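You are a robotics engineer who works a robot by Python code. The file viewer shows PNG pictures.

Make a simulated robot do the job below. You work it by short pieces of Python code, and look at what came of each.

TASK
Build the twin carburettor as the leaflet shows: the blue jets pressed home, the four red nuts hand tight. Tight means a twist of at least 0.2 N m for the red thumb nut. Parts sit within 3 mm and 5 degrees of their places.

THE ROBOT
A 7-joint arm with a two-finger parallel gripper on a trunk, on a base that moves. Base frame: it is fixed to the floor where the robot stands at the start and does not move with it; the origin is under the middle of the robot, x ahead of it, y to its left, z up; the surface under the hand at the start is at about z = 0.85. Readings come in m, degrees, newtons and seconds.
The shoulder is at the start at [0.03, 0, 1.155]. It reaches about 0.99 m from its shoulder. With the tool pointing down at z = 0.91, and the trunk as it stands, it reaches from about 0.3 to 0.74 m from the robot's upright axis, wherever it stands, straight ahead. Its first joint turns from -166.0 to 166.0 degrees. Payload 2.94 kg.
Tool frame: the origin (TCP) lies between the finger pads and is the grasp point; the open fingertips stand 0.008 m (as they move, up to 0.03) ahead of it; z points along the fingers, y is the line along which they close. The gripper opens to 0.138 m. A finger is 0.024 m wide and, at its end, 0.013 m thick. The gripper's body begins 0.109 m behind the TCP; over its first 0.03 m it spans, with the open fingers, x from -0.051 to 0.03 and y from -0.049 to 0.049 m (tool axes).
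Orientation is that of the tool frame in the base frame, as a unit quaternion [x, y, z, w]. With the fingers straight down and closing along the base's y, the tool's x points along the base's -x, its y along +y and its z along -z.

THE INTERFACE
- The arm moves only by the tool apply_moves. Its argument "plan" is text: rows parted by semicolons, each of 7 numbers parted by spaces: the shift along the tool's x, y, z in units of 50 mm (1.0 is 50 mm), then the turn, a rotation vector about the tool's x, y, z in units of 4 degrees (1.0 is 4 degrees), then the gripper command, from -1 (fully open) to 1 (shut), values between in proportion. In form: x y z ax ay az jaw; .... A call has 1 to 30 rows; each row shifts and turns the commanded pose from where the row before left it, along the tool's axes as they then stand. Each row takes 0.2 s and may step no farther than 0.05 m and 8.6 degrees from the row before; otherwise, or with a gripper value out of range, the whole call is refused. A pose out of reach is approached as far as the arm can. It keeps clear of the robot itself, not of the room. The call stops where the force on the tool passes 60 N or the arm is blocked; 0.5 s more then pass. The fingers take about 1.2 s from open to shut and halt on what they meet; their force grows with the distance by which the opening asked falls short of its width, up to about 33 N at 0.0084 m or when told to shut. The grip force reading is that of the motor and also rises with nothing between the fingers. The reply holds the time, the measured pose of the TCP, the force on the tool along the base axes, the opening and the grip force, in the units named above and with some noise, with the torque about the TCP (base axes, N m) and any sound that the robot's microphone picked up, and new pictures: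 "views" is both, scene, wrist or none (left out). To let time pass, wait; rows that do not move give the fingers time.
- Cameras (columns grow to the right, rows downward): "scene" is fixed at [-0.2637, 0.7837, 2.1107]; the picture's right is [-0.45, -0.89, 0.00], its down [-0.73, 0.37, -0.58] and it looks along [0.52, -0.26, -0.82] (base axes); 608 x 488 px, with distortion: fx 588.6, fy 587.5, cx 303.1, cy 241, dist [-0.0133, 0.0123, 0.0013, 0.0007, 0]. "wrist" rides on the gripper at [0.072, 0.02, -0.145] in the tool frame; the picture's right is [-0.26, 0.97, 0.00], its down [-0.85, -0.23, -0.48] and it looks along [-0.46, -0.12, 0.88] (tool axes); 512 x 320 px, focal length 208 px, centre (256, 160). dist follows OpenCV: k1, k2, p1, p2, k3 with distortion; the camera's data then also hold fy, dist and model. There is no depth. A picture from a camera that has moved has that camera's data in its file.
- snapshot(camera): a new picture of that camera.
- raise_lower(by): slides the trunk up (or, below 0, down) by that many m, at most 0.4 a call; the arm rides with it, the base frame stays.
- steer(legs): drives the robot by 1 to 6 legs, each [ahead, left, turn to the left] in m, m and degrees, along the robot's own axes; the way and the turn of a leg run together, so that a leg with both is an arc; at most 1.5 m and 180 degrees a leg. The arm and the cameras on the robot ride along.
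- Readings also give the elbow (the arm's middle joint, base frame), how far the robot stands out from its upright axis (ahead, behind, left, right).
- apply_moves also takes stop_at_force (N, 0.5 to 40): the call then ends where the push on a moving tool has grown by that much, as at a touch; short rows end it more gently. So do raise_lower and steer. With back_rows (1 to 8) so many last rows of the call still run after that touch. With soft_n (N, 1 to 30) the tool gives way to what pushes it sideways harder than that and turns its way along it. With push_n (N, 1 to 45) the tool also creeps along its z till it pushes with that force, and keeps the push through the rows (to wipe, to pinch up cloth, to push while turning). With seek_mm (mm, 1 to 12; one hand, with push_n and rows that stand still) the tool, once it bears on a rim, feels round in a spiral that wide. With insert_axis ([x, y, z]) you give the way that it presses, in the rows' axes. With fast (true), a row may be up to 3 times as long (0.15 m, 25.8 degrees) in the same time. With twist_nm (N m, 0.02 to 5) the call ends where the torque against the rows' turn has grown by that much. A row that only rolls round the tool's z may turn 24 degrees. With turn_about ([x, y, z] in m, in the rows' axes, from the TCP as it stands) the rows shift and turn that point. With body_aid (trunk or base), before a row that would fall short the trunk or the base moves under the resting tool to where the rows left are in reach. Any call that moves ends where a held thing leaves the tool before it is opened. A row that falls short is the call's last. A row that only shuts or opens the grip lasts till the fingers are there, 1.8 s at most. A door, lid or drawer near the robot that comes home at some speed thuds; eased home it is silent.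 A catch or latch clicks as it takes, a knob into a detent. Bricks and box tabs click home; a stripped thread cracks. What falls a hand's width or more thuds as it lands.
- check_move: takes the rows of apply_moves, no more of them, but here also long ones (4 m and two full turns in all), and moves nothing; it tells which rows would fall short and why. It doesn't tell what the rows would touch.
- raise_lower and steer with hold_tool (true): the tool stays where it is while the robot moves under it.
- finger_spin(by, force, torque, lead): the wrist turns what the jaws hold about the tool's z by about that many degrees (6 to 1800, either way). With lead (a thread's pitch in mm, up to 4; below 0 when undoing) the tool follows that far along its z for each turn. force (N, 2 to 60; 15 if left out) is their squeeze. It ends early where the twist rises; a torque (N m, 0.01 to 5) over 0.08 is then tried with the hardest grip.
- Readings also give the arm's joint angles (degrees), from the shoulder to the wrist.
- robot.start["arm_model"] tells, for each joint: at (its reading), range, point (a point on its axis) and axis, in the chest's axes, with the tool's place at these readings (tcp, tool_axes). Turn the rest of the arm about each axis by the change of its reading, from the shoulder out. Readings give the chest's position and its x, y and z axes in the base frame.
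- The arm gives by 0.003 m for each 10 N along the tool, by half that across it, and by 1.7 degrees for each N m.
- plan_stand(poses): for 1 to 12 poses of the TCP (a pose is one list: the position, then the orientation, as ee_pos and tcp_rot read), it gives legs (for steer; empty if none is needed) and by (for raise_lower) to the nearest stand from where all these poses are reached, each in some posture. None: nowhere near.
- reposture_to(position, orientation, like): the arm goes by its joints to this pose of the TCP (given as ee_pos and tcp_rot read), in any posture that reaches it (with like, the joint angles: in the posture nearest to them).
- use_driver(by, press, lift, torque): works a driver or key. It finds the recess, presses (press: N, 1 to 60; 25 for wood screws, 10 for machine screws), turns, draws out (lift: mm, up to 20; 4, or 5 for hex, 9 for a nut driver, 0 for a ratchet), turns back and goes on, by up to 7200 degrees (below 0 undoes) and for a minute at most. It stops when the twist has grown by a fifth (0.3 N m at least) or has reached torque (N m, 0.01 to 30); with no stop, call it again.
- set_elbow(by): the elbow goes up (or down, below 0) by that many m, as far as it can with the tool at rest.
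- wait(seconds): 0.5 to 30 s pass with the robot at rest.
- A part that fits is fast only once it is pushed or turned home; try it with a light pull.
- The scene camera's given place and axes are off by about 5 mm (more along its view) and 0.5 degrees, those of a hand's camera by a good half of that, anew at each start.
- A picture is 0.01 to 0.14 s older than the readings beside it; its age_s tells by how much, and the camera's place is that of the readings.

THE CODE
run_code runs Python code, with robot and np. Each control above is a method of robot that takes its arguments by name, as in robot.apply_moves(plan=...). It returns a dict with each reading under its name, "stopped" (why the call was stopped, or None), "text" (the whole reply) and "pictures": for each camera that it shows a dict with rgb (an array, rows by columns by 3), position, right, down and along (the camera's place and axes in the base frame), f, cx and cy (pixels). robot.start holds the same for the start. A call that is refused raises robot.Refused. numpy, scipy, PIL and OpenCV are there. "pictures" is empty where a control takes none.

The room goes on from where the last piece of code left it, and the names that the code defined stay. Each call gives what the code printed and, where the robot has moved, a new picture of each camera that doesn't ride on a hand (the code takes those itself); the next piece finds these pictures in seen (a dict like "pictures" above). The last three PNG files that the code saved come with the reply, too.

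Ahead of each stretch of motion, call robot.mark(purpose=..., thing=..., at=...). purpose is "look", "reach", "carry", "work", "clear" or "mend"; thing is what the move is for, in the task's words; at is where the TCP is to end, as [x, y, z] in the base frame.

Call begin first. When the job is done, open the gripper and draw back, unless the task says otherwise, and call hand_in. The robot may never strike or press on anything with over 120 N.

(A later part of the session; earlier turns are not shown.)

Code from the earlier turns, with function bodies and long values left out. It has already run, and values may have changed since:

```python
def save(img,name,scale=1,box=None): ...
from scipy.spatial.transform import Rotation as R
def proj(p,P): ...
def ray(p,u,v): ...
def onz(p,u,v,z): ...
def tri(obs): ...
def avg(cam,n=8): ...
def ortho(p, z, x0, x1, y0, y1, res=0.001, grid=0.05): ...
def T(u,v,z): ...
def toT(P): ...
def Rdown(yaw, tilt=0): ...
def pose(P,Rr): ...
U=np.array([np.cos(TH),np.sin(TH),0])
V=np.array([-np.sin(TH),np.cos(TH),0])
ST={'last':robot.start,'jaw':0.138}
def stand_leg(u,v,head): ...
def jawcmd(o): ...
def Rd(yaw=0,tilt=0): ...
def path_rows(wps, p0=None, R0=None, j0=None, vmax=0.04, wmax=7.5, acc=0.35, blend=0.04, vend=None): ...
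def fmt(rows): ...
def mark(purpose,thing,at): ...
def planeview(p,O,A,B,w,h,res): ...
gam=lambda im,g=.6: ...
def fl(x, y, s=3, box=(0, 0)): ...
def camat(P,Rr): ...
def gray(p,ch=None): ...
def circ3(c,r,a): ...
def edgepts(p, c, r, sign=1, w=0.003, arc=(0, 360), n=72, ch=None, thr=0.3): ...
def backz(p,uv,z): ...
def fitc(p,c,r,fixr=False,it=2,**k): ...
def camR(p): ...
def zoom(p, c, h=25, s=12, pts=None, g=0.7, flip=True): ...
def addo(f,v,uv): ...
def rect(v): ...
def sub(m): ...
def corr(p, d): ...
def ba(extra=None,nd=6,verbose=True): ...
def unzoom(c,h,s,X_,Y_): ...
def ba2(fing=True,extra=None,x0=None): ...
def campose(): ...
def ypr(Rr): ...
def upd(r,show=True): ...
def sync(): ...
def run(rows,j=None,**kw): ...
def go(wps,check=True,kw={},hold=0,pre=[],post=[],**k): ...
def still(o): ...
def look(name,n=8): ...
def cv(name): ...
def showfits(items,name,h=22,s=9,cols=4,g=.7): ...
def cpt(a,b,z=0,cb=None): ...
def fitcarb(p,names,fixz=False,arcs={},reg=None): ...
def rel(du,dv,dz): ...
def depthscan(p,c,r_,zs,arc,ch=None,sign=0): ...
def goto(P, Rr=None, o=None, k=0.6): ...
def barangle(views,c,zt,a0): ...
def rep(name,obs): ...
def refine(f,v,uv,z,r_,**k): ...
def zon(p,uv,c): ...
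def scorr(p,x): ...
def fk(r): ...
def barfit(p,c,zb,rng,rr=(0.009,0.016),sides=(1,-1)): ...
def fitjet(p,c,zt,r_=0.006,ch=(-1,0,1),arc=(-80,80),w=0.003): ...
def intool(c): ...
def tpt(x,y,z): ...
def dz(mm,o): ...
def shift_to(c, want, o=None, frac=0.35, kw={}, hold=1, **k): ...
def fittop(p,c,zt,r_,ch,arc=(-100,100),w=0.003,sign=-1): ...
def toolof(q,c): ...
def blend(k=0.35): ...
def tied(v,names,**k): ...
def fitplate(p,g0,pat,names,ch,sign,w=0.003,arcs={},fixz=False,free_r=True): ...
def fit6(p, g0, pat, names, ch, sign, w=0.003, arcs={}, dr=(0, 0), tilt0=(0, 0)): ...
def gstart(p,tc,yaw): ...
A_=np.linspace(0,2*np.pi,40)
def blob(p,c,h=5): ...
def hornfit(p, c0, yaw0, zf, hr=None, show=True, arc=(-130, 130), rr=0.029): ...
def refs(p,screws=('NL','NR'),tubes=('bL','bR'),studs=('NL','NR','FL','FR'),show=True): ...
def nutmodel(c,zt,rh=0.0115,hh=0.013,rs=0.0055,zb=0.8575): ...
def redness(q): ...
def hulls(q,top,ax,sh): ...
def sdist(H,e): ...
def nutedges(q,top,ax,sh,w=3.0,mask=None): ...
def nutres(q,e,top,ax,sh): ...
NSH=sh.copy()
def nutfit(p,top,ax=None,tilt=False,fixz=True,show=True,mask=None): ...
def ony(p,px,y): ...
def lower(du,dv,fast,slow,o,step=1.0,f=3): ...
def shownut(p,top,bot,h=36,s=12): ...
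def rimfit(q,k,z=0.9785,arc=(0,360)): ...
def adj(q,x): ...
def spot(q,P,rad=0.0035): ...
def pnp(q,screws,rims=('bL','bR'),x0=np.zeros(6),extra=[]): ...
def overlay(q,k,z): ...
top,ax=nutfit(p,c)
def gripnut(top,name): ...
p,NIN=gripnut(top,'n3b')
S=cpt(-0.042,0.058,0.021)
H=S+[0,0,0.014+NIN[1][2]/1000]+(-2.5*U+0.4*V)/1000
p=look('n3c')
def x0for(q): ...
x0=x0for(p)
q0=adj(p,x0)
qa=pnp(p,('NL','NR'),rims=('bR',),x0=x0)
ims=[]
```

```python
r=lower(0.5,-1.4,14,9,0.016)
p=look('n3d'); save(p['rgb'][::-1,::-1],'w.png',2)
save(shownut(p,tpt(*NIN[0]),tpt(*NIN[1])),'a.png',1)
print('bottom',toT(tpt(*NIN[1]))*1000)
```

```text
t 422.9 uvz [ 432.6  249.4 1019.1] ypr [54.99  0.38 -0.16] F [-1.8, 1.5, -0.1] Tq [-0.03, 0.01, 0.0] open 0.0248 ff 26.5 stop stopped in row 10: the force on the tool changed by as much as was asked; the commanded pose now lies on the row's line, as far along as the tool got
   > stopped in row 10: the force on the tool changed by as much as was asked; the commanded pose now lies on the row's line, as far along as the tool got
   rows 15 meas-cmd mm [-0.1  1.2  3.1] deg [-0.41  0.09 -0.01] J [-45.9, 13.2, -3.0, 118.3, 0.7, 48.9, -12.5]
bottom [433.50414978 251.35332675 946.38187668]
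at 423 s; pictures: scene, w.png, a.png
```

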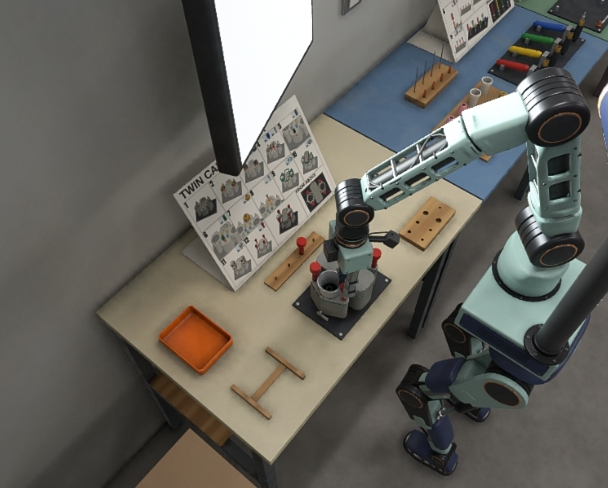

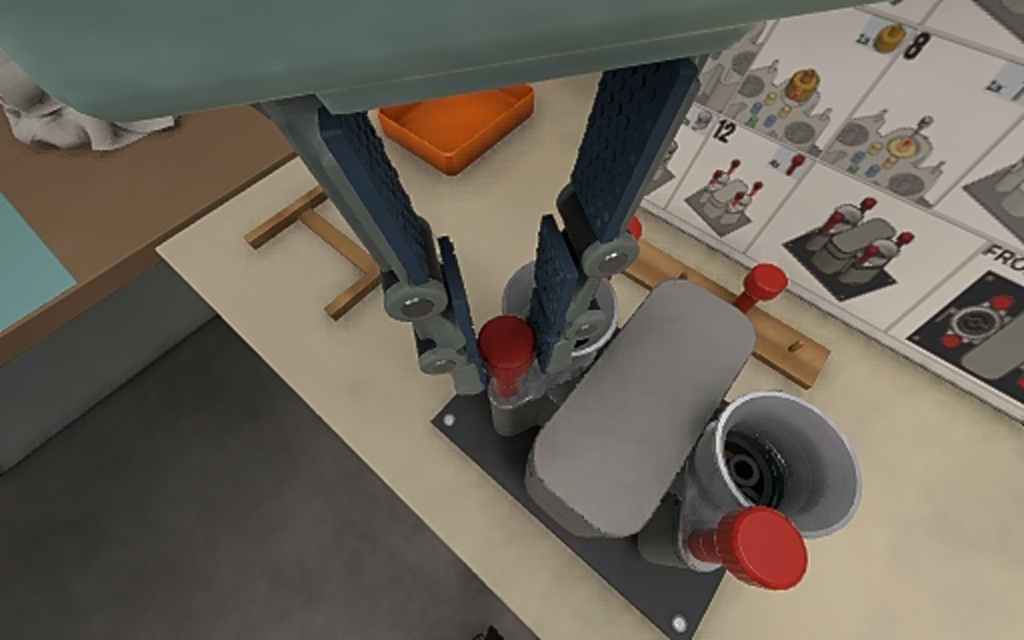

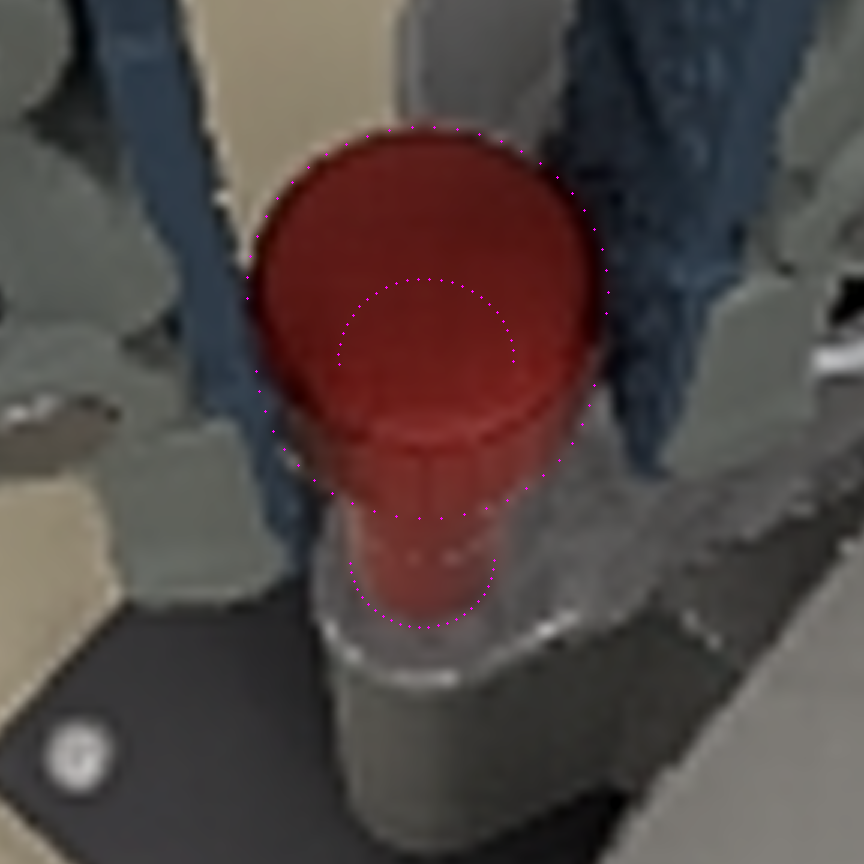

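```python
mark('work','red nut',ST['p']-[0,0,0.004])
r=robot.finger_spin(by=1800,force=15,torque=0.3,lead=1.0); upd(r); sync(); ST['jaw']=r['opening']; print(r['joint angles'])
p=look('n3e'); save(p['rgb'][::-1,::-1],'w.png',3)
top,ax=nutfit(p,np.r_[tpt(-2.4,-0.4,17)[:2],0.9988])
```

```text
t 485.0 uvz [ 432.9  250.5 1017.4] ypr [-123.13    0.21   -0.84] F [-0.23, 0.07, 0.06] Tq [-0.01, -0.01, 0.02] open 0.0377 ff 0.0 stop None
   > fingers rolled: 1079.0
   > strokes: 8
[-48.4, 13.6, -6.6, 118.4, 3.2, 48.2, 163.0]
nut top [430.72 248.85 998.8 ] bottom [430.72 248.85 942.67] tilt [0. 0.] n 91 res 0.22 | in tool [-2.59 -0.63 18.64] [-2.8   0.19 74.76]
at 485 s; pictures: scene, w.png, a.png
```

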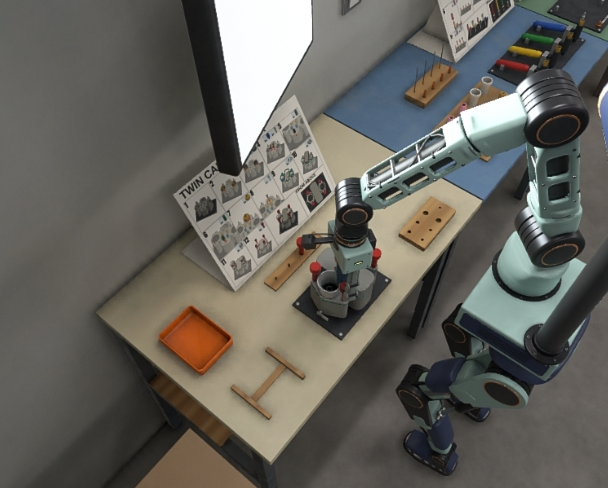

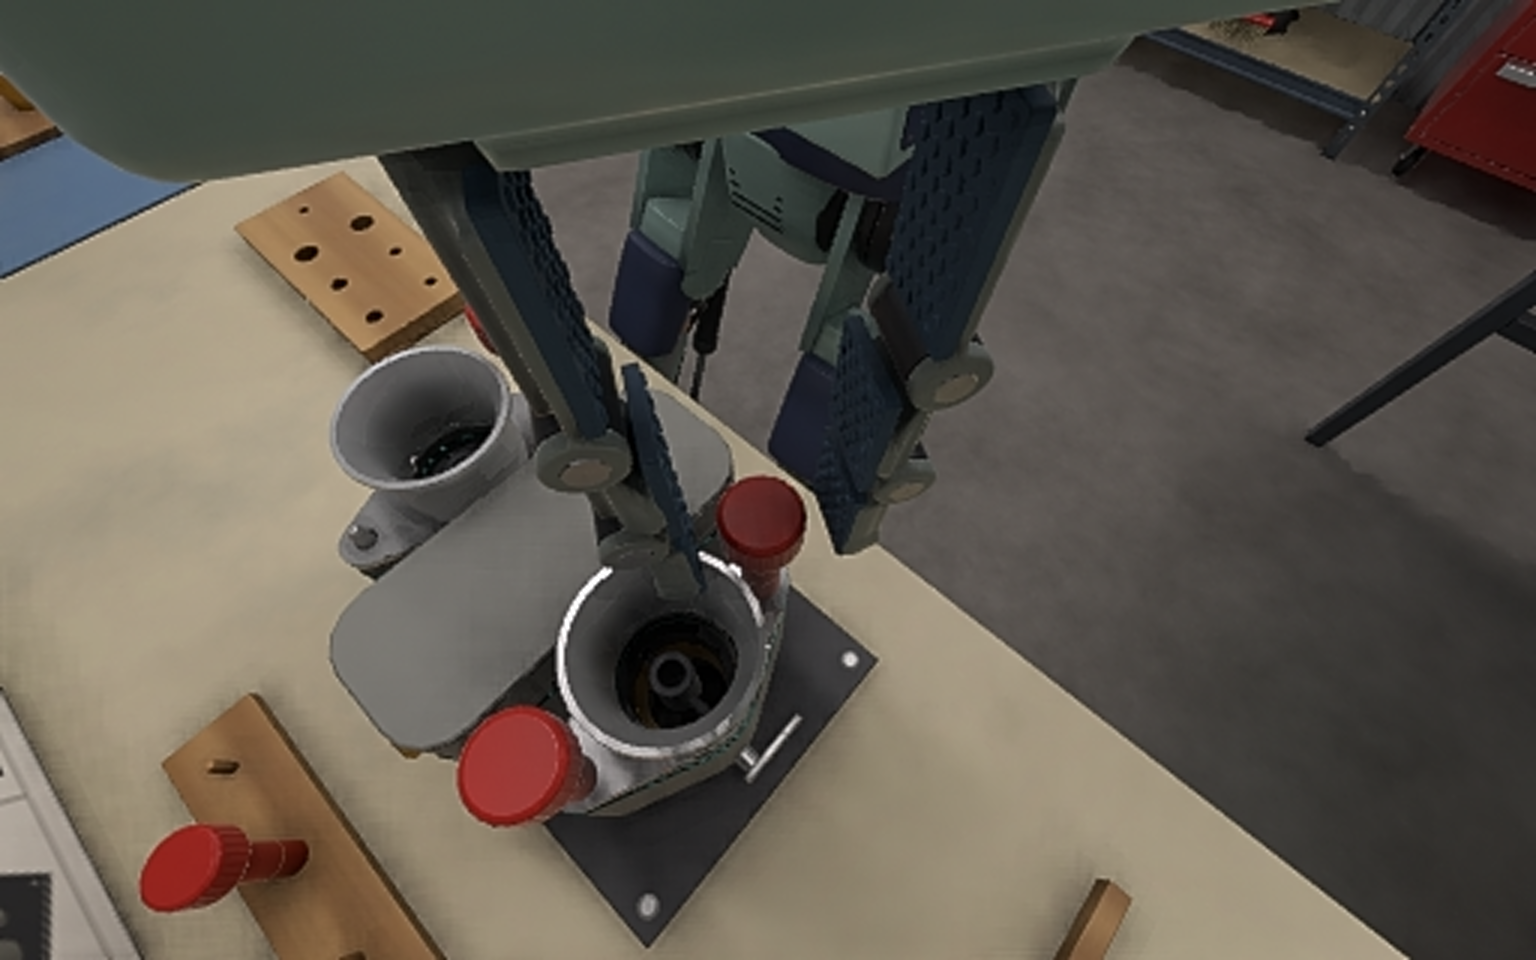

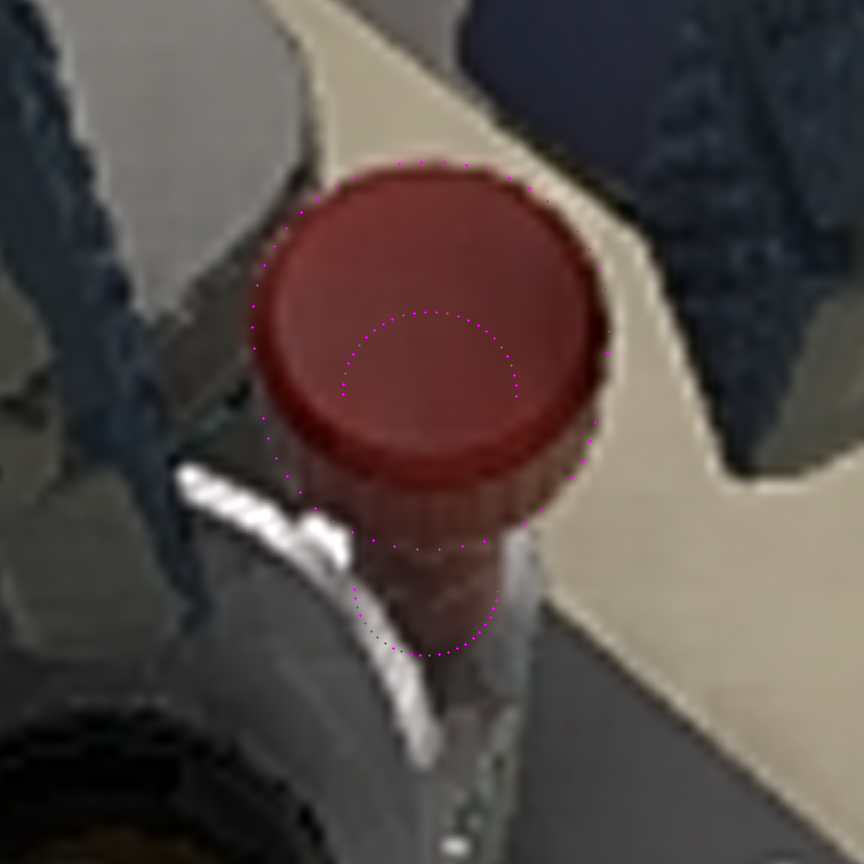

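```python
r=run([np.r_[0,0,0,0,0,-a/4,jawcmd(0.037)] for a in [12]+[24]*7+[12]]); sync()
r=robot.finger_spin(by=900,force=15,torque=0.3,lead=1.0); upd(r); sync(); ST['jaw']=r['opening']; print(r['joint angles'])
p=look('n3f'); save(p['rgb'][::-1,::-1],'w.png',3)
top,ax=nutfit(p,np.r_[tpt(-2.4,-0.4,17)[:2],0.9983])
```

```text
t 487.2 uvz [ 435.1  251.5 1018.1] ypr [ 6.939e+01 -6.000e-02  5.900e-01] F [-0.1, 0.5, -0.2] Tq [-0.02, 0.02, -0.01] open 0.0377 ff 0.0 stop None
   rows 9 meas-cmd mm [2.3 1.  0.6] deg [-0.37 -0.06  0.52] J [-22.9, 14.7, 22.3, 118.2, -6.7, 48.6, -20.5]
t 526.2 uvz [ 433.1  250.8 1015.3] ypr [92.51 -0.19  0.43] F [0.23, -0.02, 0.16] Tq [0.01, -0.03, 0.0] open 0.0363 ff 0.1 stop the twist at the wrist rose to the torque asked for
   > fingers rolled: 387.0
   > strokes: 6
   > stopped: the twist at the wrist rose to the torque asked for
[-19.0, 15.0, 26.7, 118.5, -8.3, 48.4, -42.1]
nut top [432.89 252.54 998.3 ] bottom [432.89 252.54 942.17] tilt [0. 0.] n 109 res 0.15 | in tool [-1.68 -0.02 17.  ] [-1.5  -0.44 73.13]
at 526 s; pictures: scene, w.png, a.png
```

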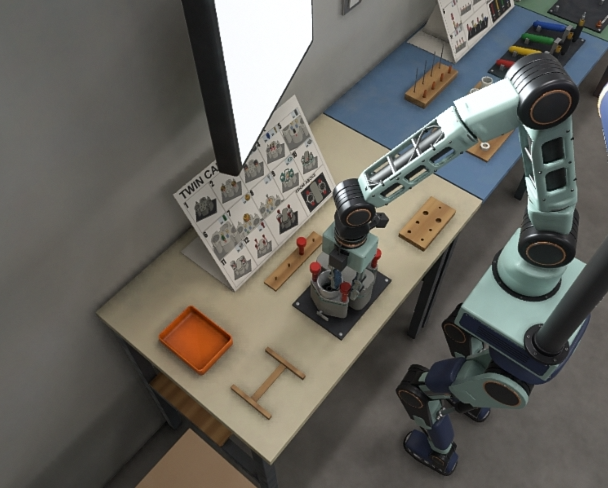

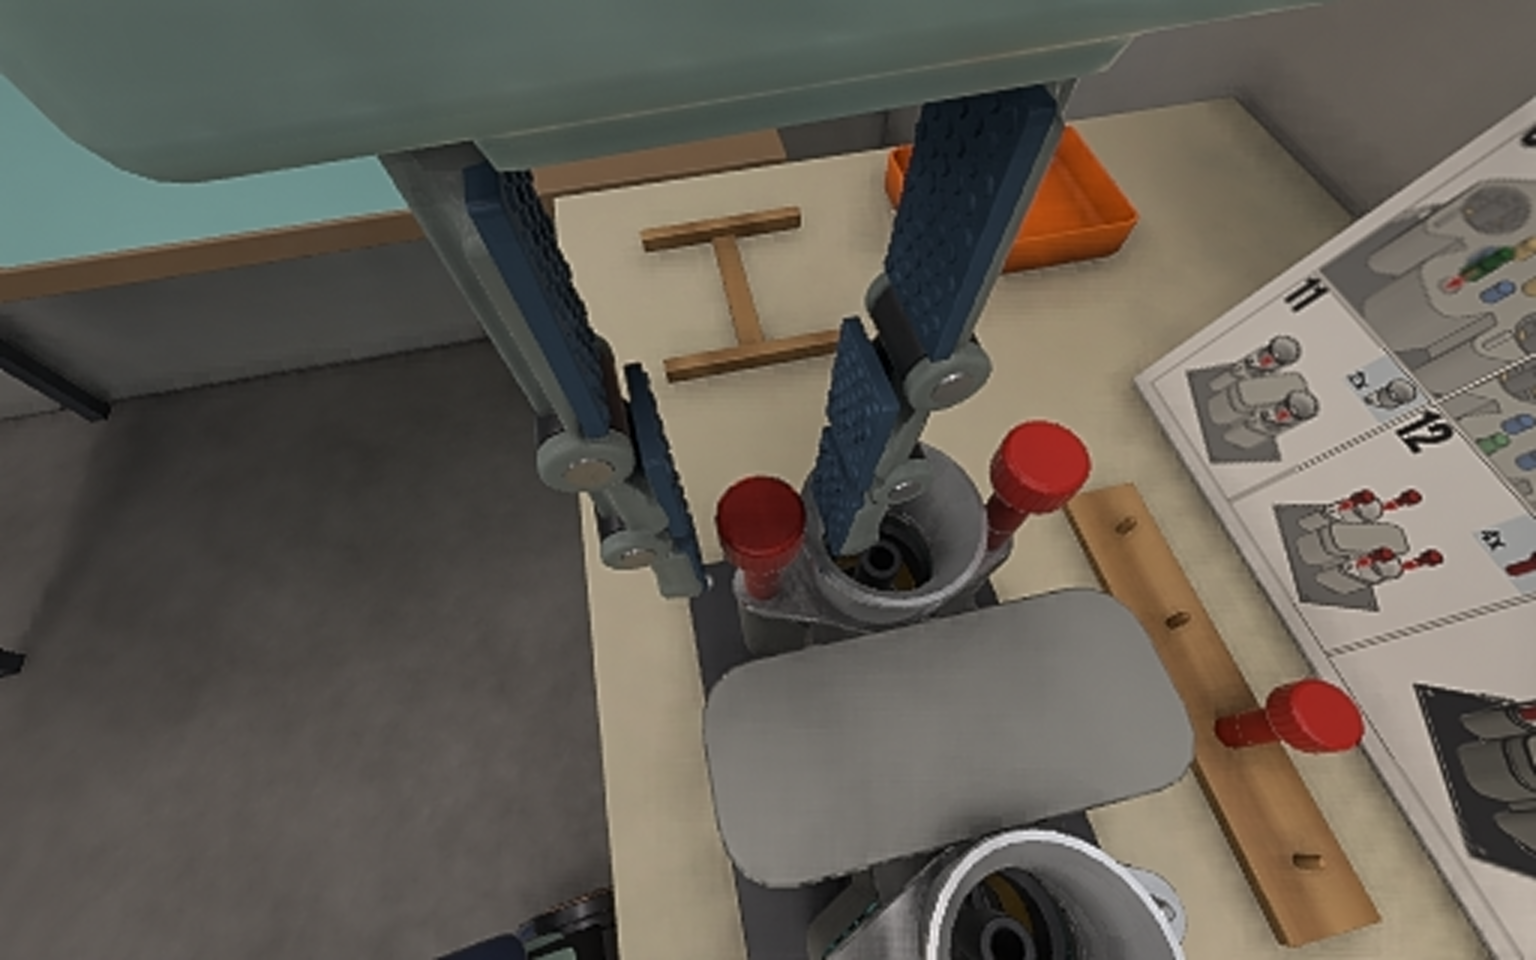

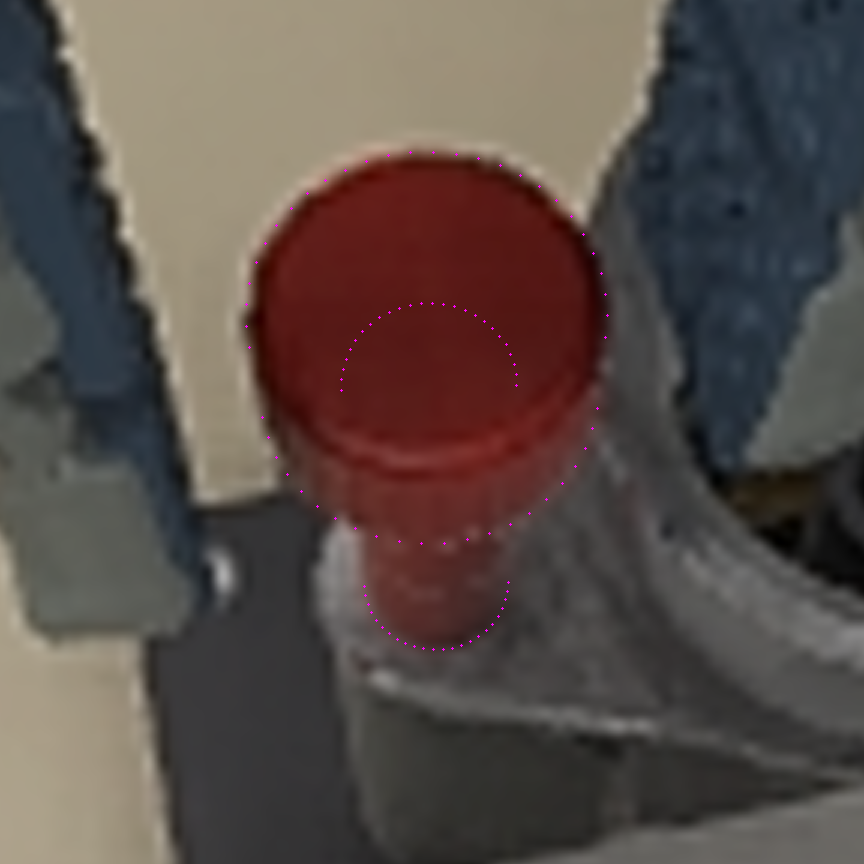

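```python
mark('clear','red nut',ST['p']+[0,0,0.027])
c=T(0.626-0.0025,0.1654+0.0004,0.911); H=np.r_[c[:2],0.949]
mark('reach','red nut',np.r_[H[:2],0.9285])
r=go([(rel(0,0,34),Rd(88),0.036),(T(0.600,0.172,1.028),Rd(62),None),(H+[0,0,0.022],Rd(55),None),(H,)],blend=0.012,hold=2)
p=look('n4'); save(p['rgb'][::-1,::-1],'w.png',2)
top,ax=nutfit(p,c+(1.8*U+1.8*V)/1000)
```

```text
t 528.7 uvz [624.6 163.2 949.3] ypr [54.98  0.26  0.11] F [-0.07, 0.43, -0.58] Tq [-0.01, 0.01, -0.03] open 0.0363 ff 0.1 stop None
   rows 12 meas-cmd mm [ 1.1 -2.6  0.3] deg [-0.15  0.24 -0.02] J [-12.0, 36.0, 12.2, 96.6, -9.5, 48.7, -26.7]
nut top [626.03 167.11 911.  ] bottom [626.03 167.11 854.87] tilt [0. 0.] n 134 res 0.18 | in tool [-4.15  0.99 38.32] [-4.4   0.88 94.45]
at 529 s; pictures: scene, w.png, a.png
```

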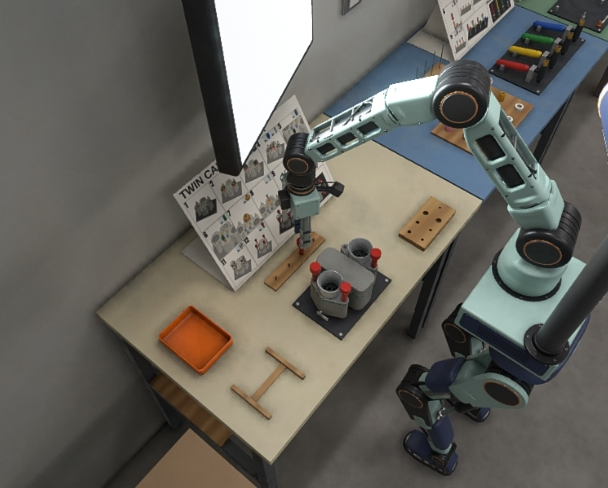

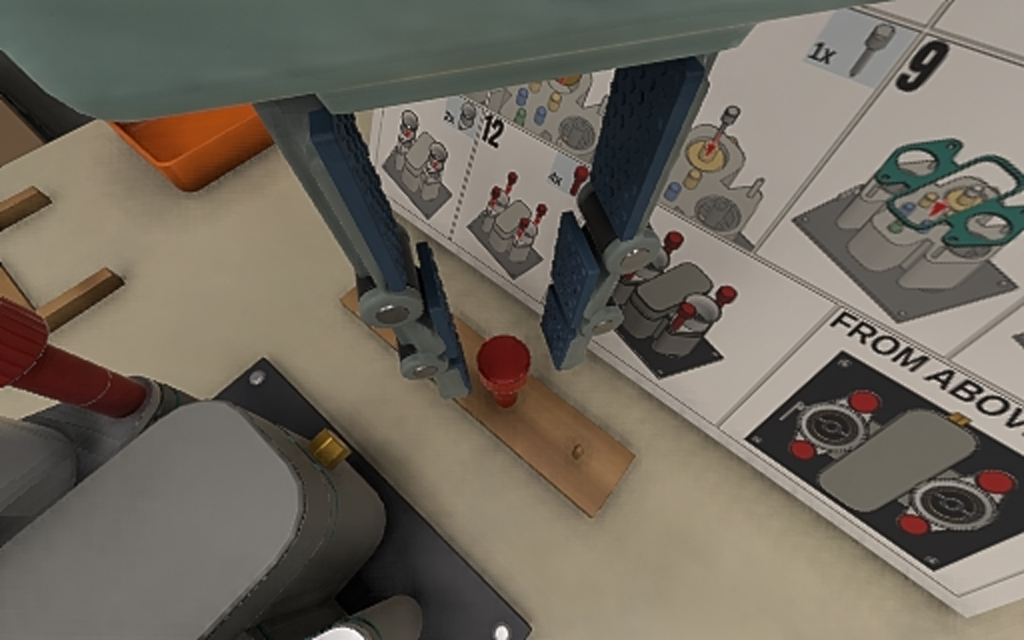

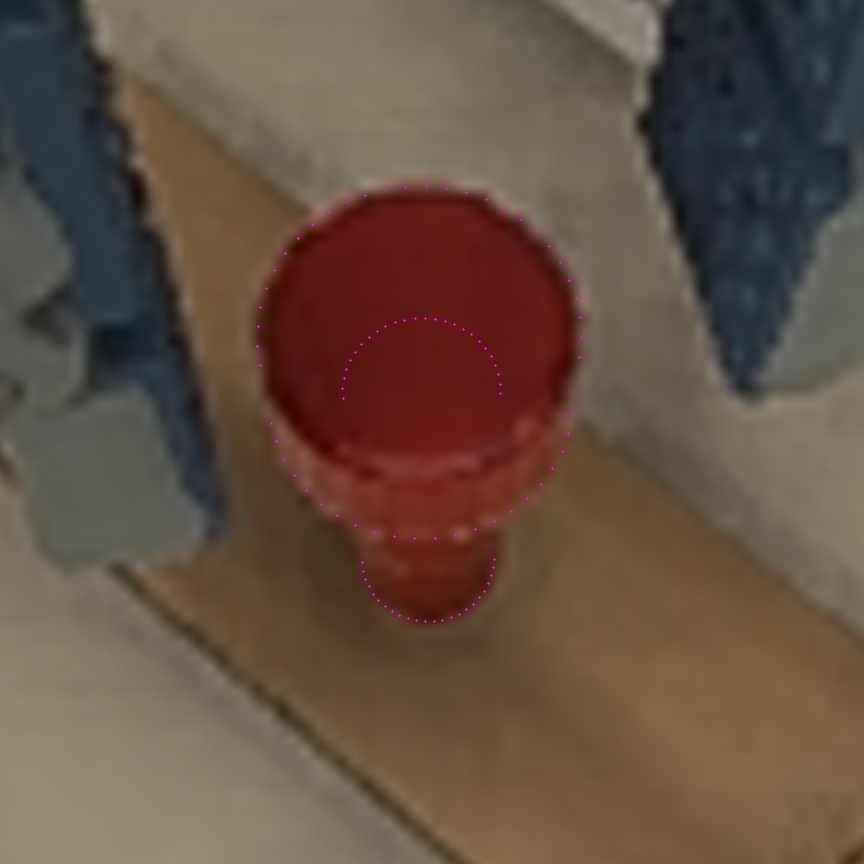

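```python
d=ST['R'].apply((intool(top)-np.array([-2.2,-0.4,17.5]))/1000)
r=go([(ST['pc']+np.r_[d[:2],d[2]*0.3],R.from_rotvec(0.6*(Rd(55)*ST['R'].inv()).as_rotvec())*ST['Rc'],0.034),(ST['pc']+d,None,0.032)],blend=0.003,hold=0,post=[still(0.016)])
p=look('n4b'); save(p['rgb'][::-1,::-1],'w.png',2)
top,ax=nutfit(p,top,tilt=True); NIN=(toolof(p,top),toolof(p,top-NSH[3]*ax))
```

```text
t 530.2 uvz [624.1 167.4 928.4] ypr [54.97 -0.27  0.09] F [0.2, 0.7, -0.1] Tq [-0.01, -0.02, 0.05] open 0.0251 ff 26.5 stop None
   rows 3 meas-cmd mm [ 0.7 -0.8  0.2] deg [ 0.19  0.06 -0.04] J [-12.6, 37.8, 11.9, 97.5, -9.9, 45.6, -26.0]
nut top [624.93 168.72 911.  ] bottom [626.17 167.7  854.89] tilt [-1.26  1.04] n 153 res 0.16 | in tool [-1.54  0.03 17.43] [-1.14 -1.66 73.53]
at 530 s; pictures: scene, w.png, a.png
```

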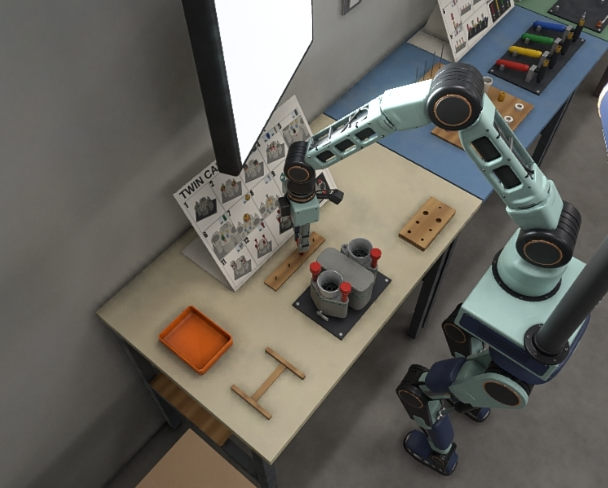

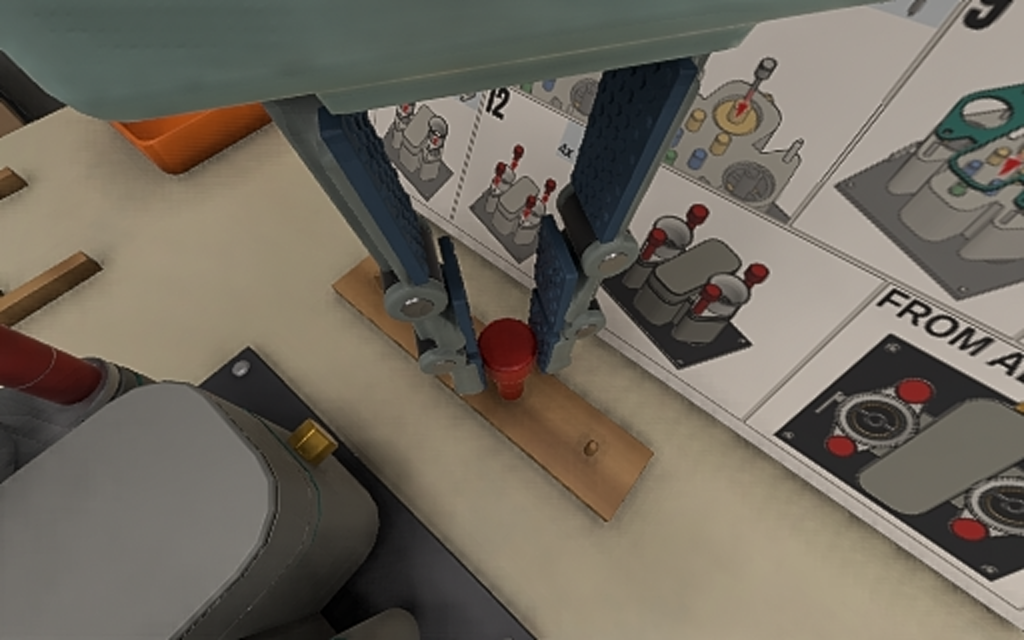

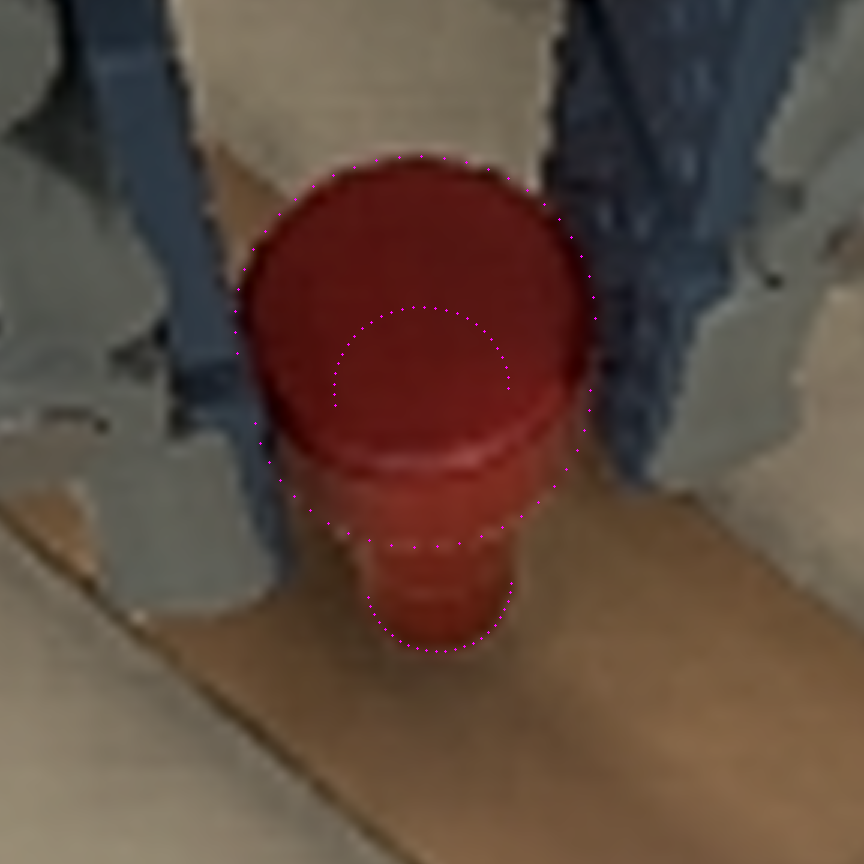

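```python
S=cpt(0.042,-0.058,0.021); H=S+[0,0,0.014+NIN[1][2]/1000]+(-2.1*U+1.0*V)/1000
mark('carry','red nut',H-[0,0,0.020])
r=go([(rel(0,0,50),None,None),(T(0.565,0.136,1.050),None,None),(np.r_[H[:2],1.053]+0.002*U,Rd(55),None),(H,)],blend=0.016,hold=3,acc=0.3)
p=look('n4c'); save(p['rgb'][::-1,::-1],'w.png',3)
save(shownut(p,tpt(*NIN[0]),tpt(*NIN[1])),'a.png',1)
x0=x0for(p); q0=adj(p,x0); o=refs(q0,screws=('FR',),tubes=('bR',),studs=())
save(zoom(q0,proj(q0,S),h=14,s=25,pts=np.vstack([proj(q0,circ3(S,0.0018,A_[::3])),proj(q0,circ3(S-[0,0,0.010],0.003,A_[::2]))]),g=1),'b.png',1)
bot=q0['tcp']+q0['Rt'].apply(NIN[1]/1000); print('bottom',(toT(bot)*1000).round(2),'need',(toT(S-bot)*1000).round(2))
```

```text
t 532.5 uvz [ 515.2  132.9 1040.6] ypr [ 5.507e+01  7.000e-02 -3.000e-02] F [0.03, -0.07, -0.42] Tq [0.0, 0.02, 0.0] open 0.0251 ff 26.2 stop None
   rows 11 meas-cmd mm [-0.6 -0.8  0.8] deg [-0.07  0.02  0.07] J [-8.8, 12.3, 15.5, 116.0, -4.2, 52.2, -28.5]
screw FR [ 0.77 -0.02] 0.0037 0.07
tube bR [ 1.54 -0.05] 0.0047 0.07
bottom [517.95 130.61 967.09] need [ -0.02   2.12 -14.79]
at 533 s; pictures: scene, w.png, a.png, b.png
```

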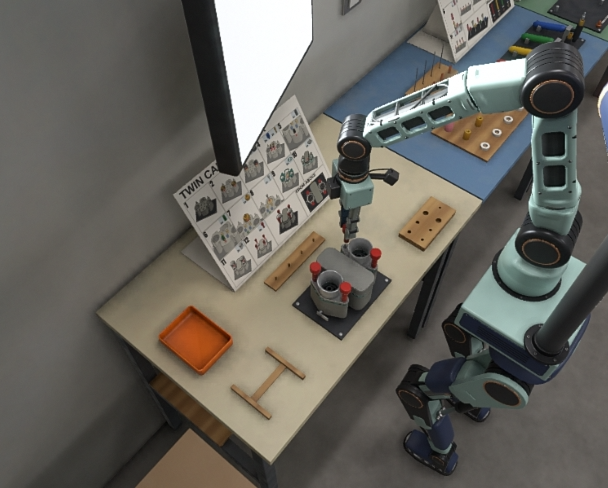

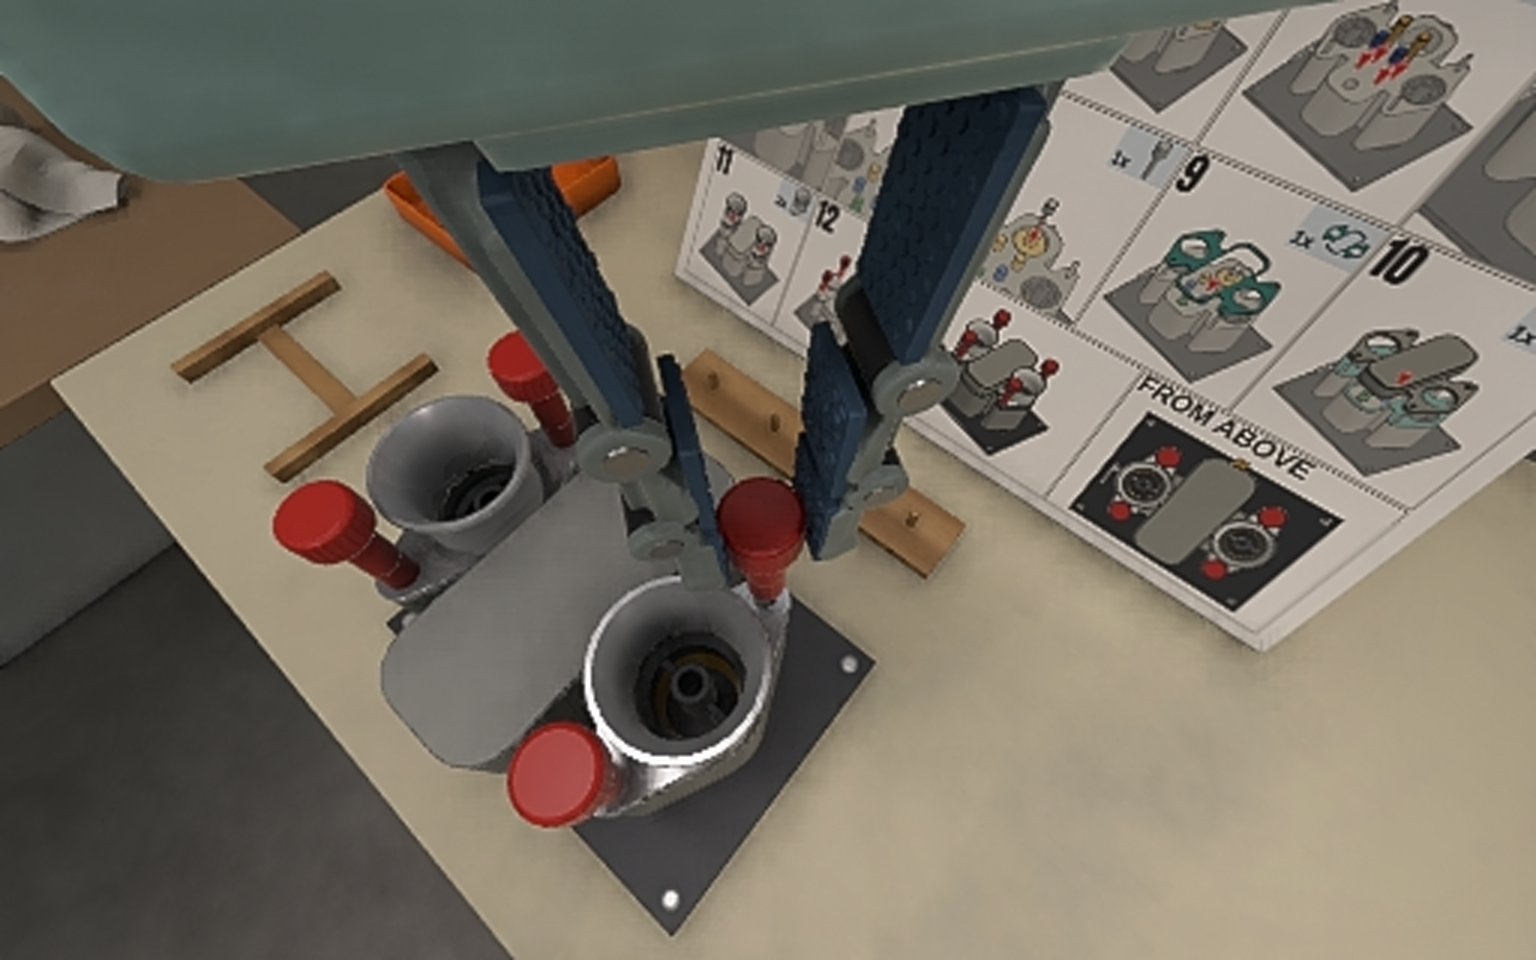

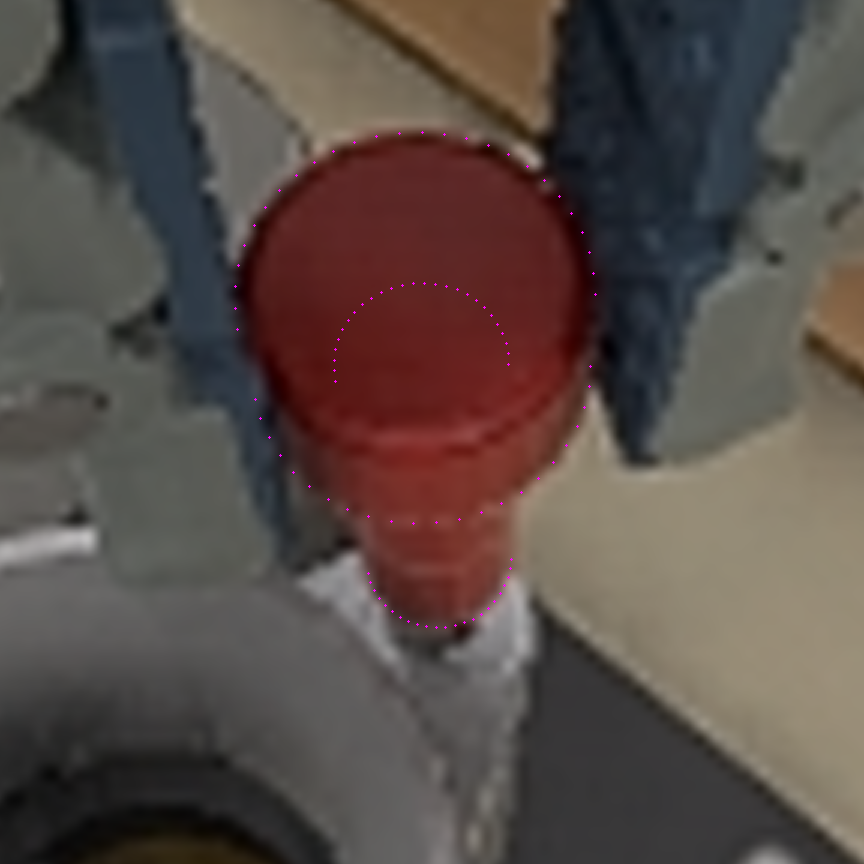

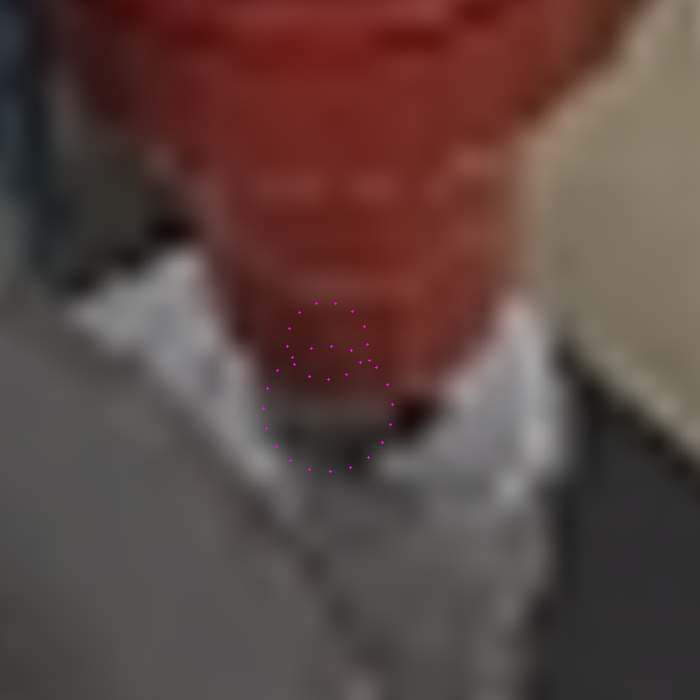

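```python
r=lower(0.9,1.55,16,9,0.016)
p=look('n4d'); save(p['rgb'][::-1,::-1],'w.png',2)
save(shownut(p,tpt(*NIN[0]),tpt(*NIN[1])),'a.png',1)
print('bottom',toT(tpt(*NIN[1]))*1000)
```

```text
t 535.2 uvz [ 517.   133.8 1020.4] ypr [54.96  0.06  0.34] F [-0.5, -0.2, 0.3] Tq [0.02, 0.02, 0.0] open 0.0246 ff 32.4 stop stopped in row 11: the force on the tool changed by as much as was asked; the commanded pose now lies on the row's line, as far along as the tool got
   > stopped in row 11: the force on the tool changed by as much as was asked; the commanded pose now lies on the row's line, as far along as the tool got
   rows 16 meas-cmd mm [ 0.2 -1.4  5.6] deg [ 0.15  0.31 -0.04] J [-9.0, 14.8, 15.3, 116.8, -4.8, 49.2, -28.0]
bottom [518.58670455 134.00236195 946.87534597]
at 535 s; pictures: scene, w.png, a.png
```

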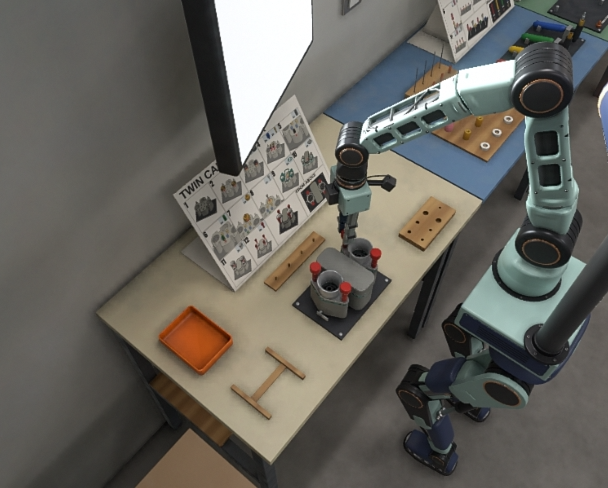

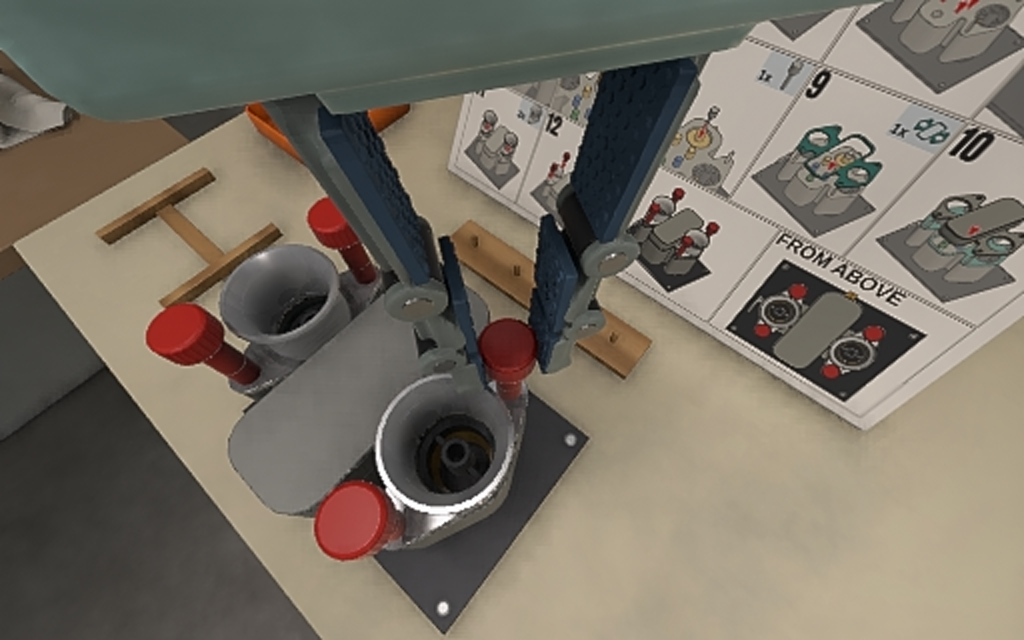

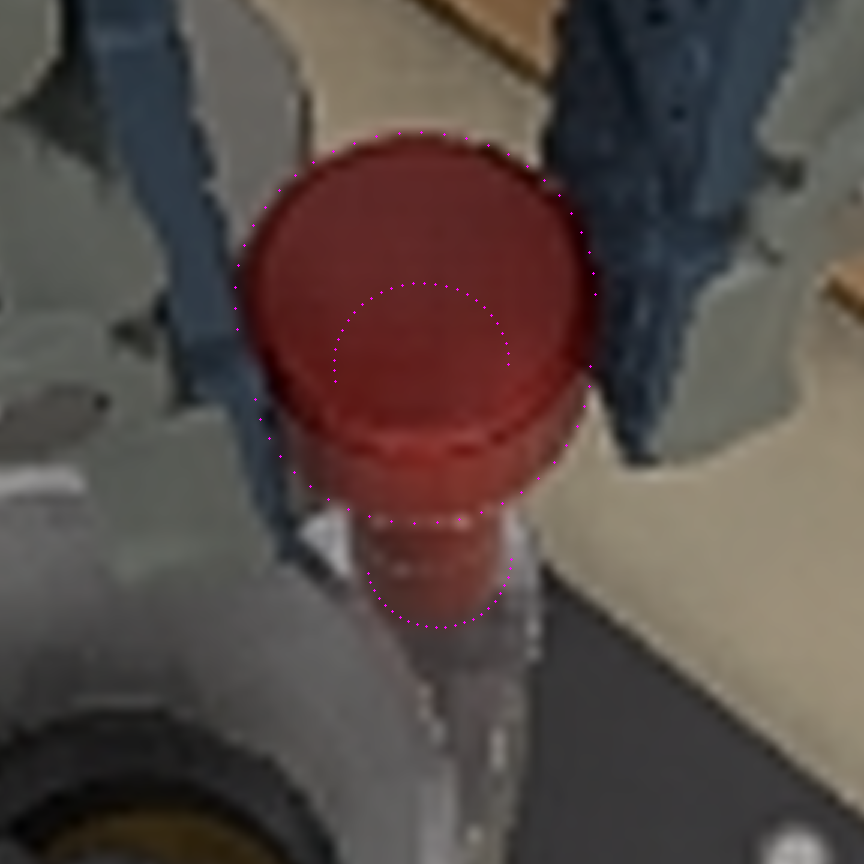

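```python
mark('work','red nut',ST['p']-[0,0,0.004])
r=robot.finger_spin(by=1800,force=15,torque=0.3,lead=1.0); upd(r); sync(); ST['jaw']=r['opening']; print(r['joint angles'])
p=look('n4e'); save(p['rgb'][::-1,::-1],'w.png',2)
top,ax=nutfit(p,np.r_[tpt(-2.4,-0.4,17)[:2],0.9988])
```

```text
t 600.7 uvz [ 516.4  133.1 1017.3] ypr [-135.58    0.16    0.96] F [0.08, 0.19, -0.18] Tq [-0.05, -0.02, 0.01] open 0.0375 ff 0.1 stop None
   > fingers rolled: 1270.0
   > strokes: 8
[-35.4, 14.4, -13.6, 117.6, 3.4, 47.9, 155.6]
nut top [515.01 131.4  998.8 ] bottom [515.01 131.4  942.67] tilt [0. 0.] n 110 res 0.21 | in tool [-2.230e+00 -1.000e-02  1.849e+01] [-2.38 -0.95 74.61]
at 601 s; pictures: scene, w.png, a.png
```

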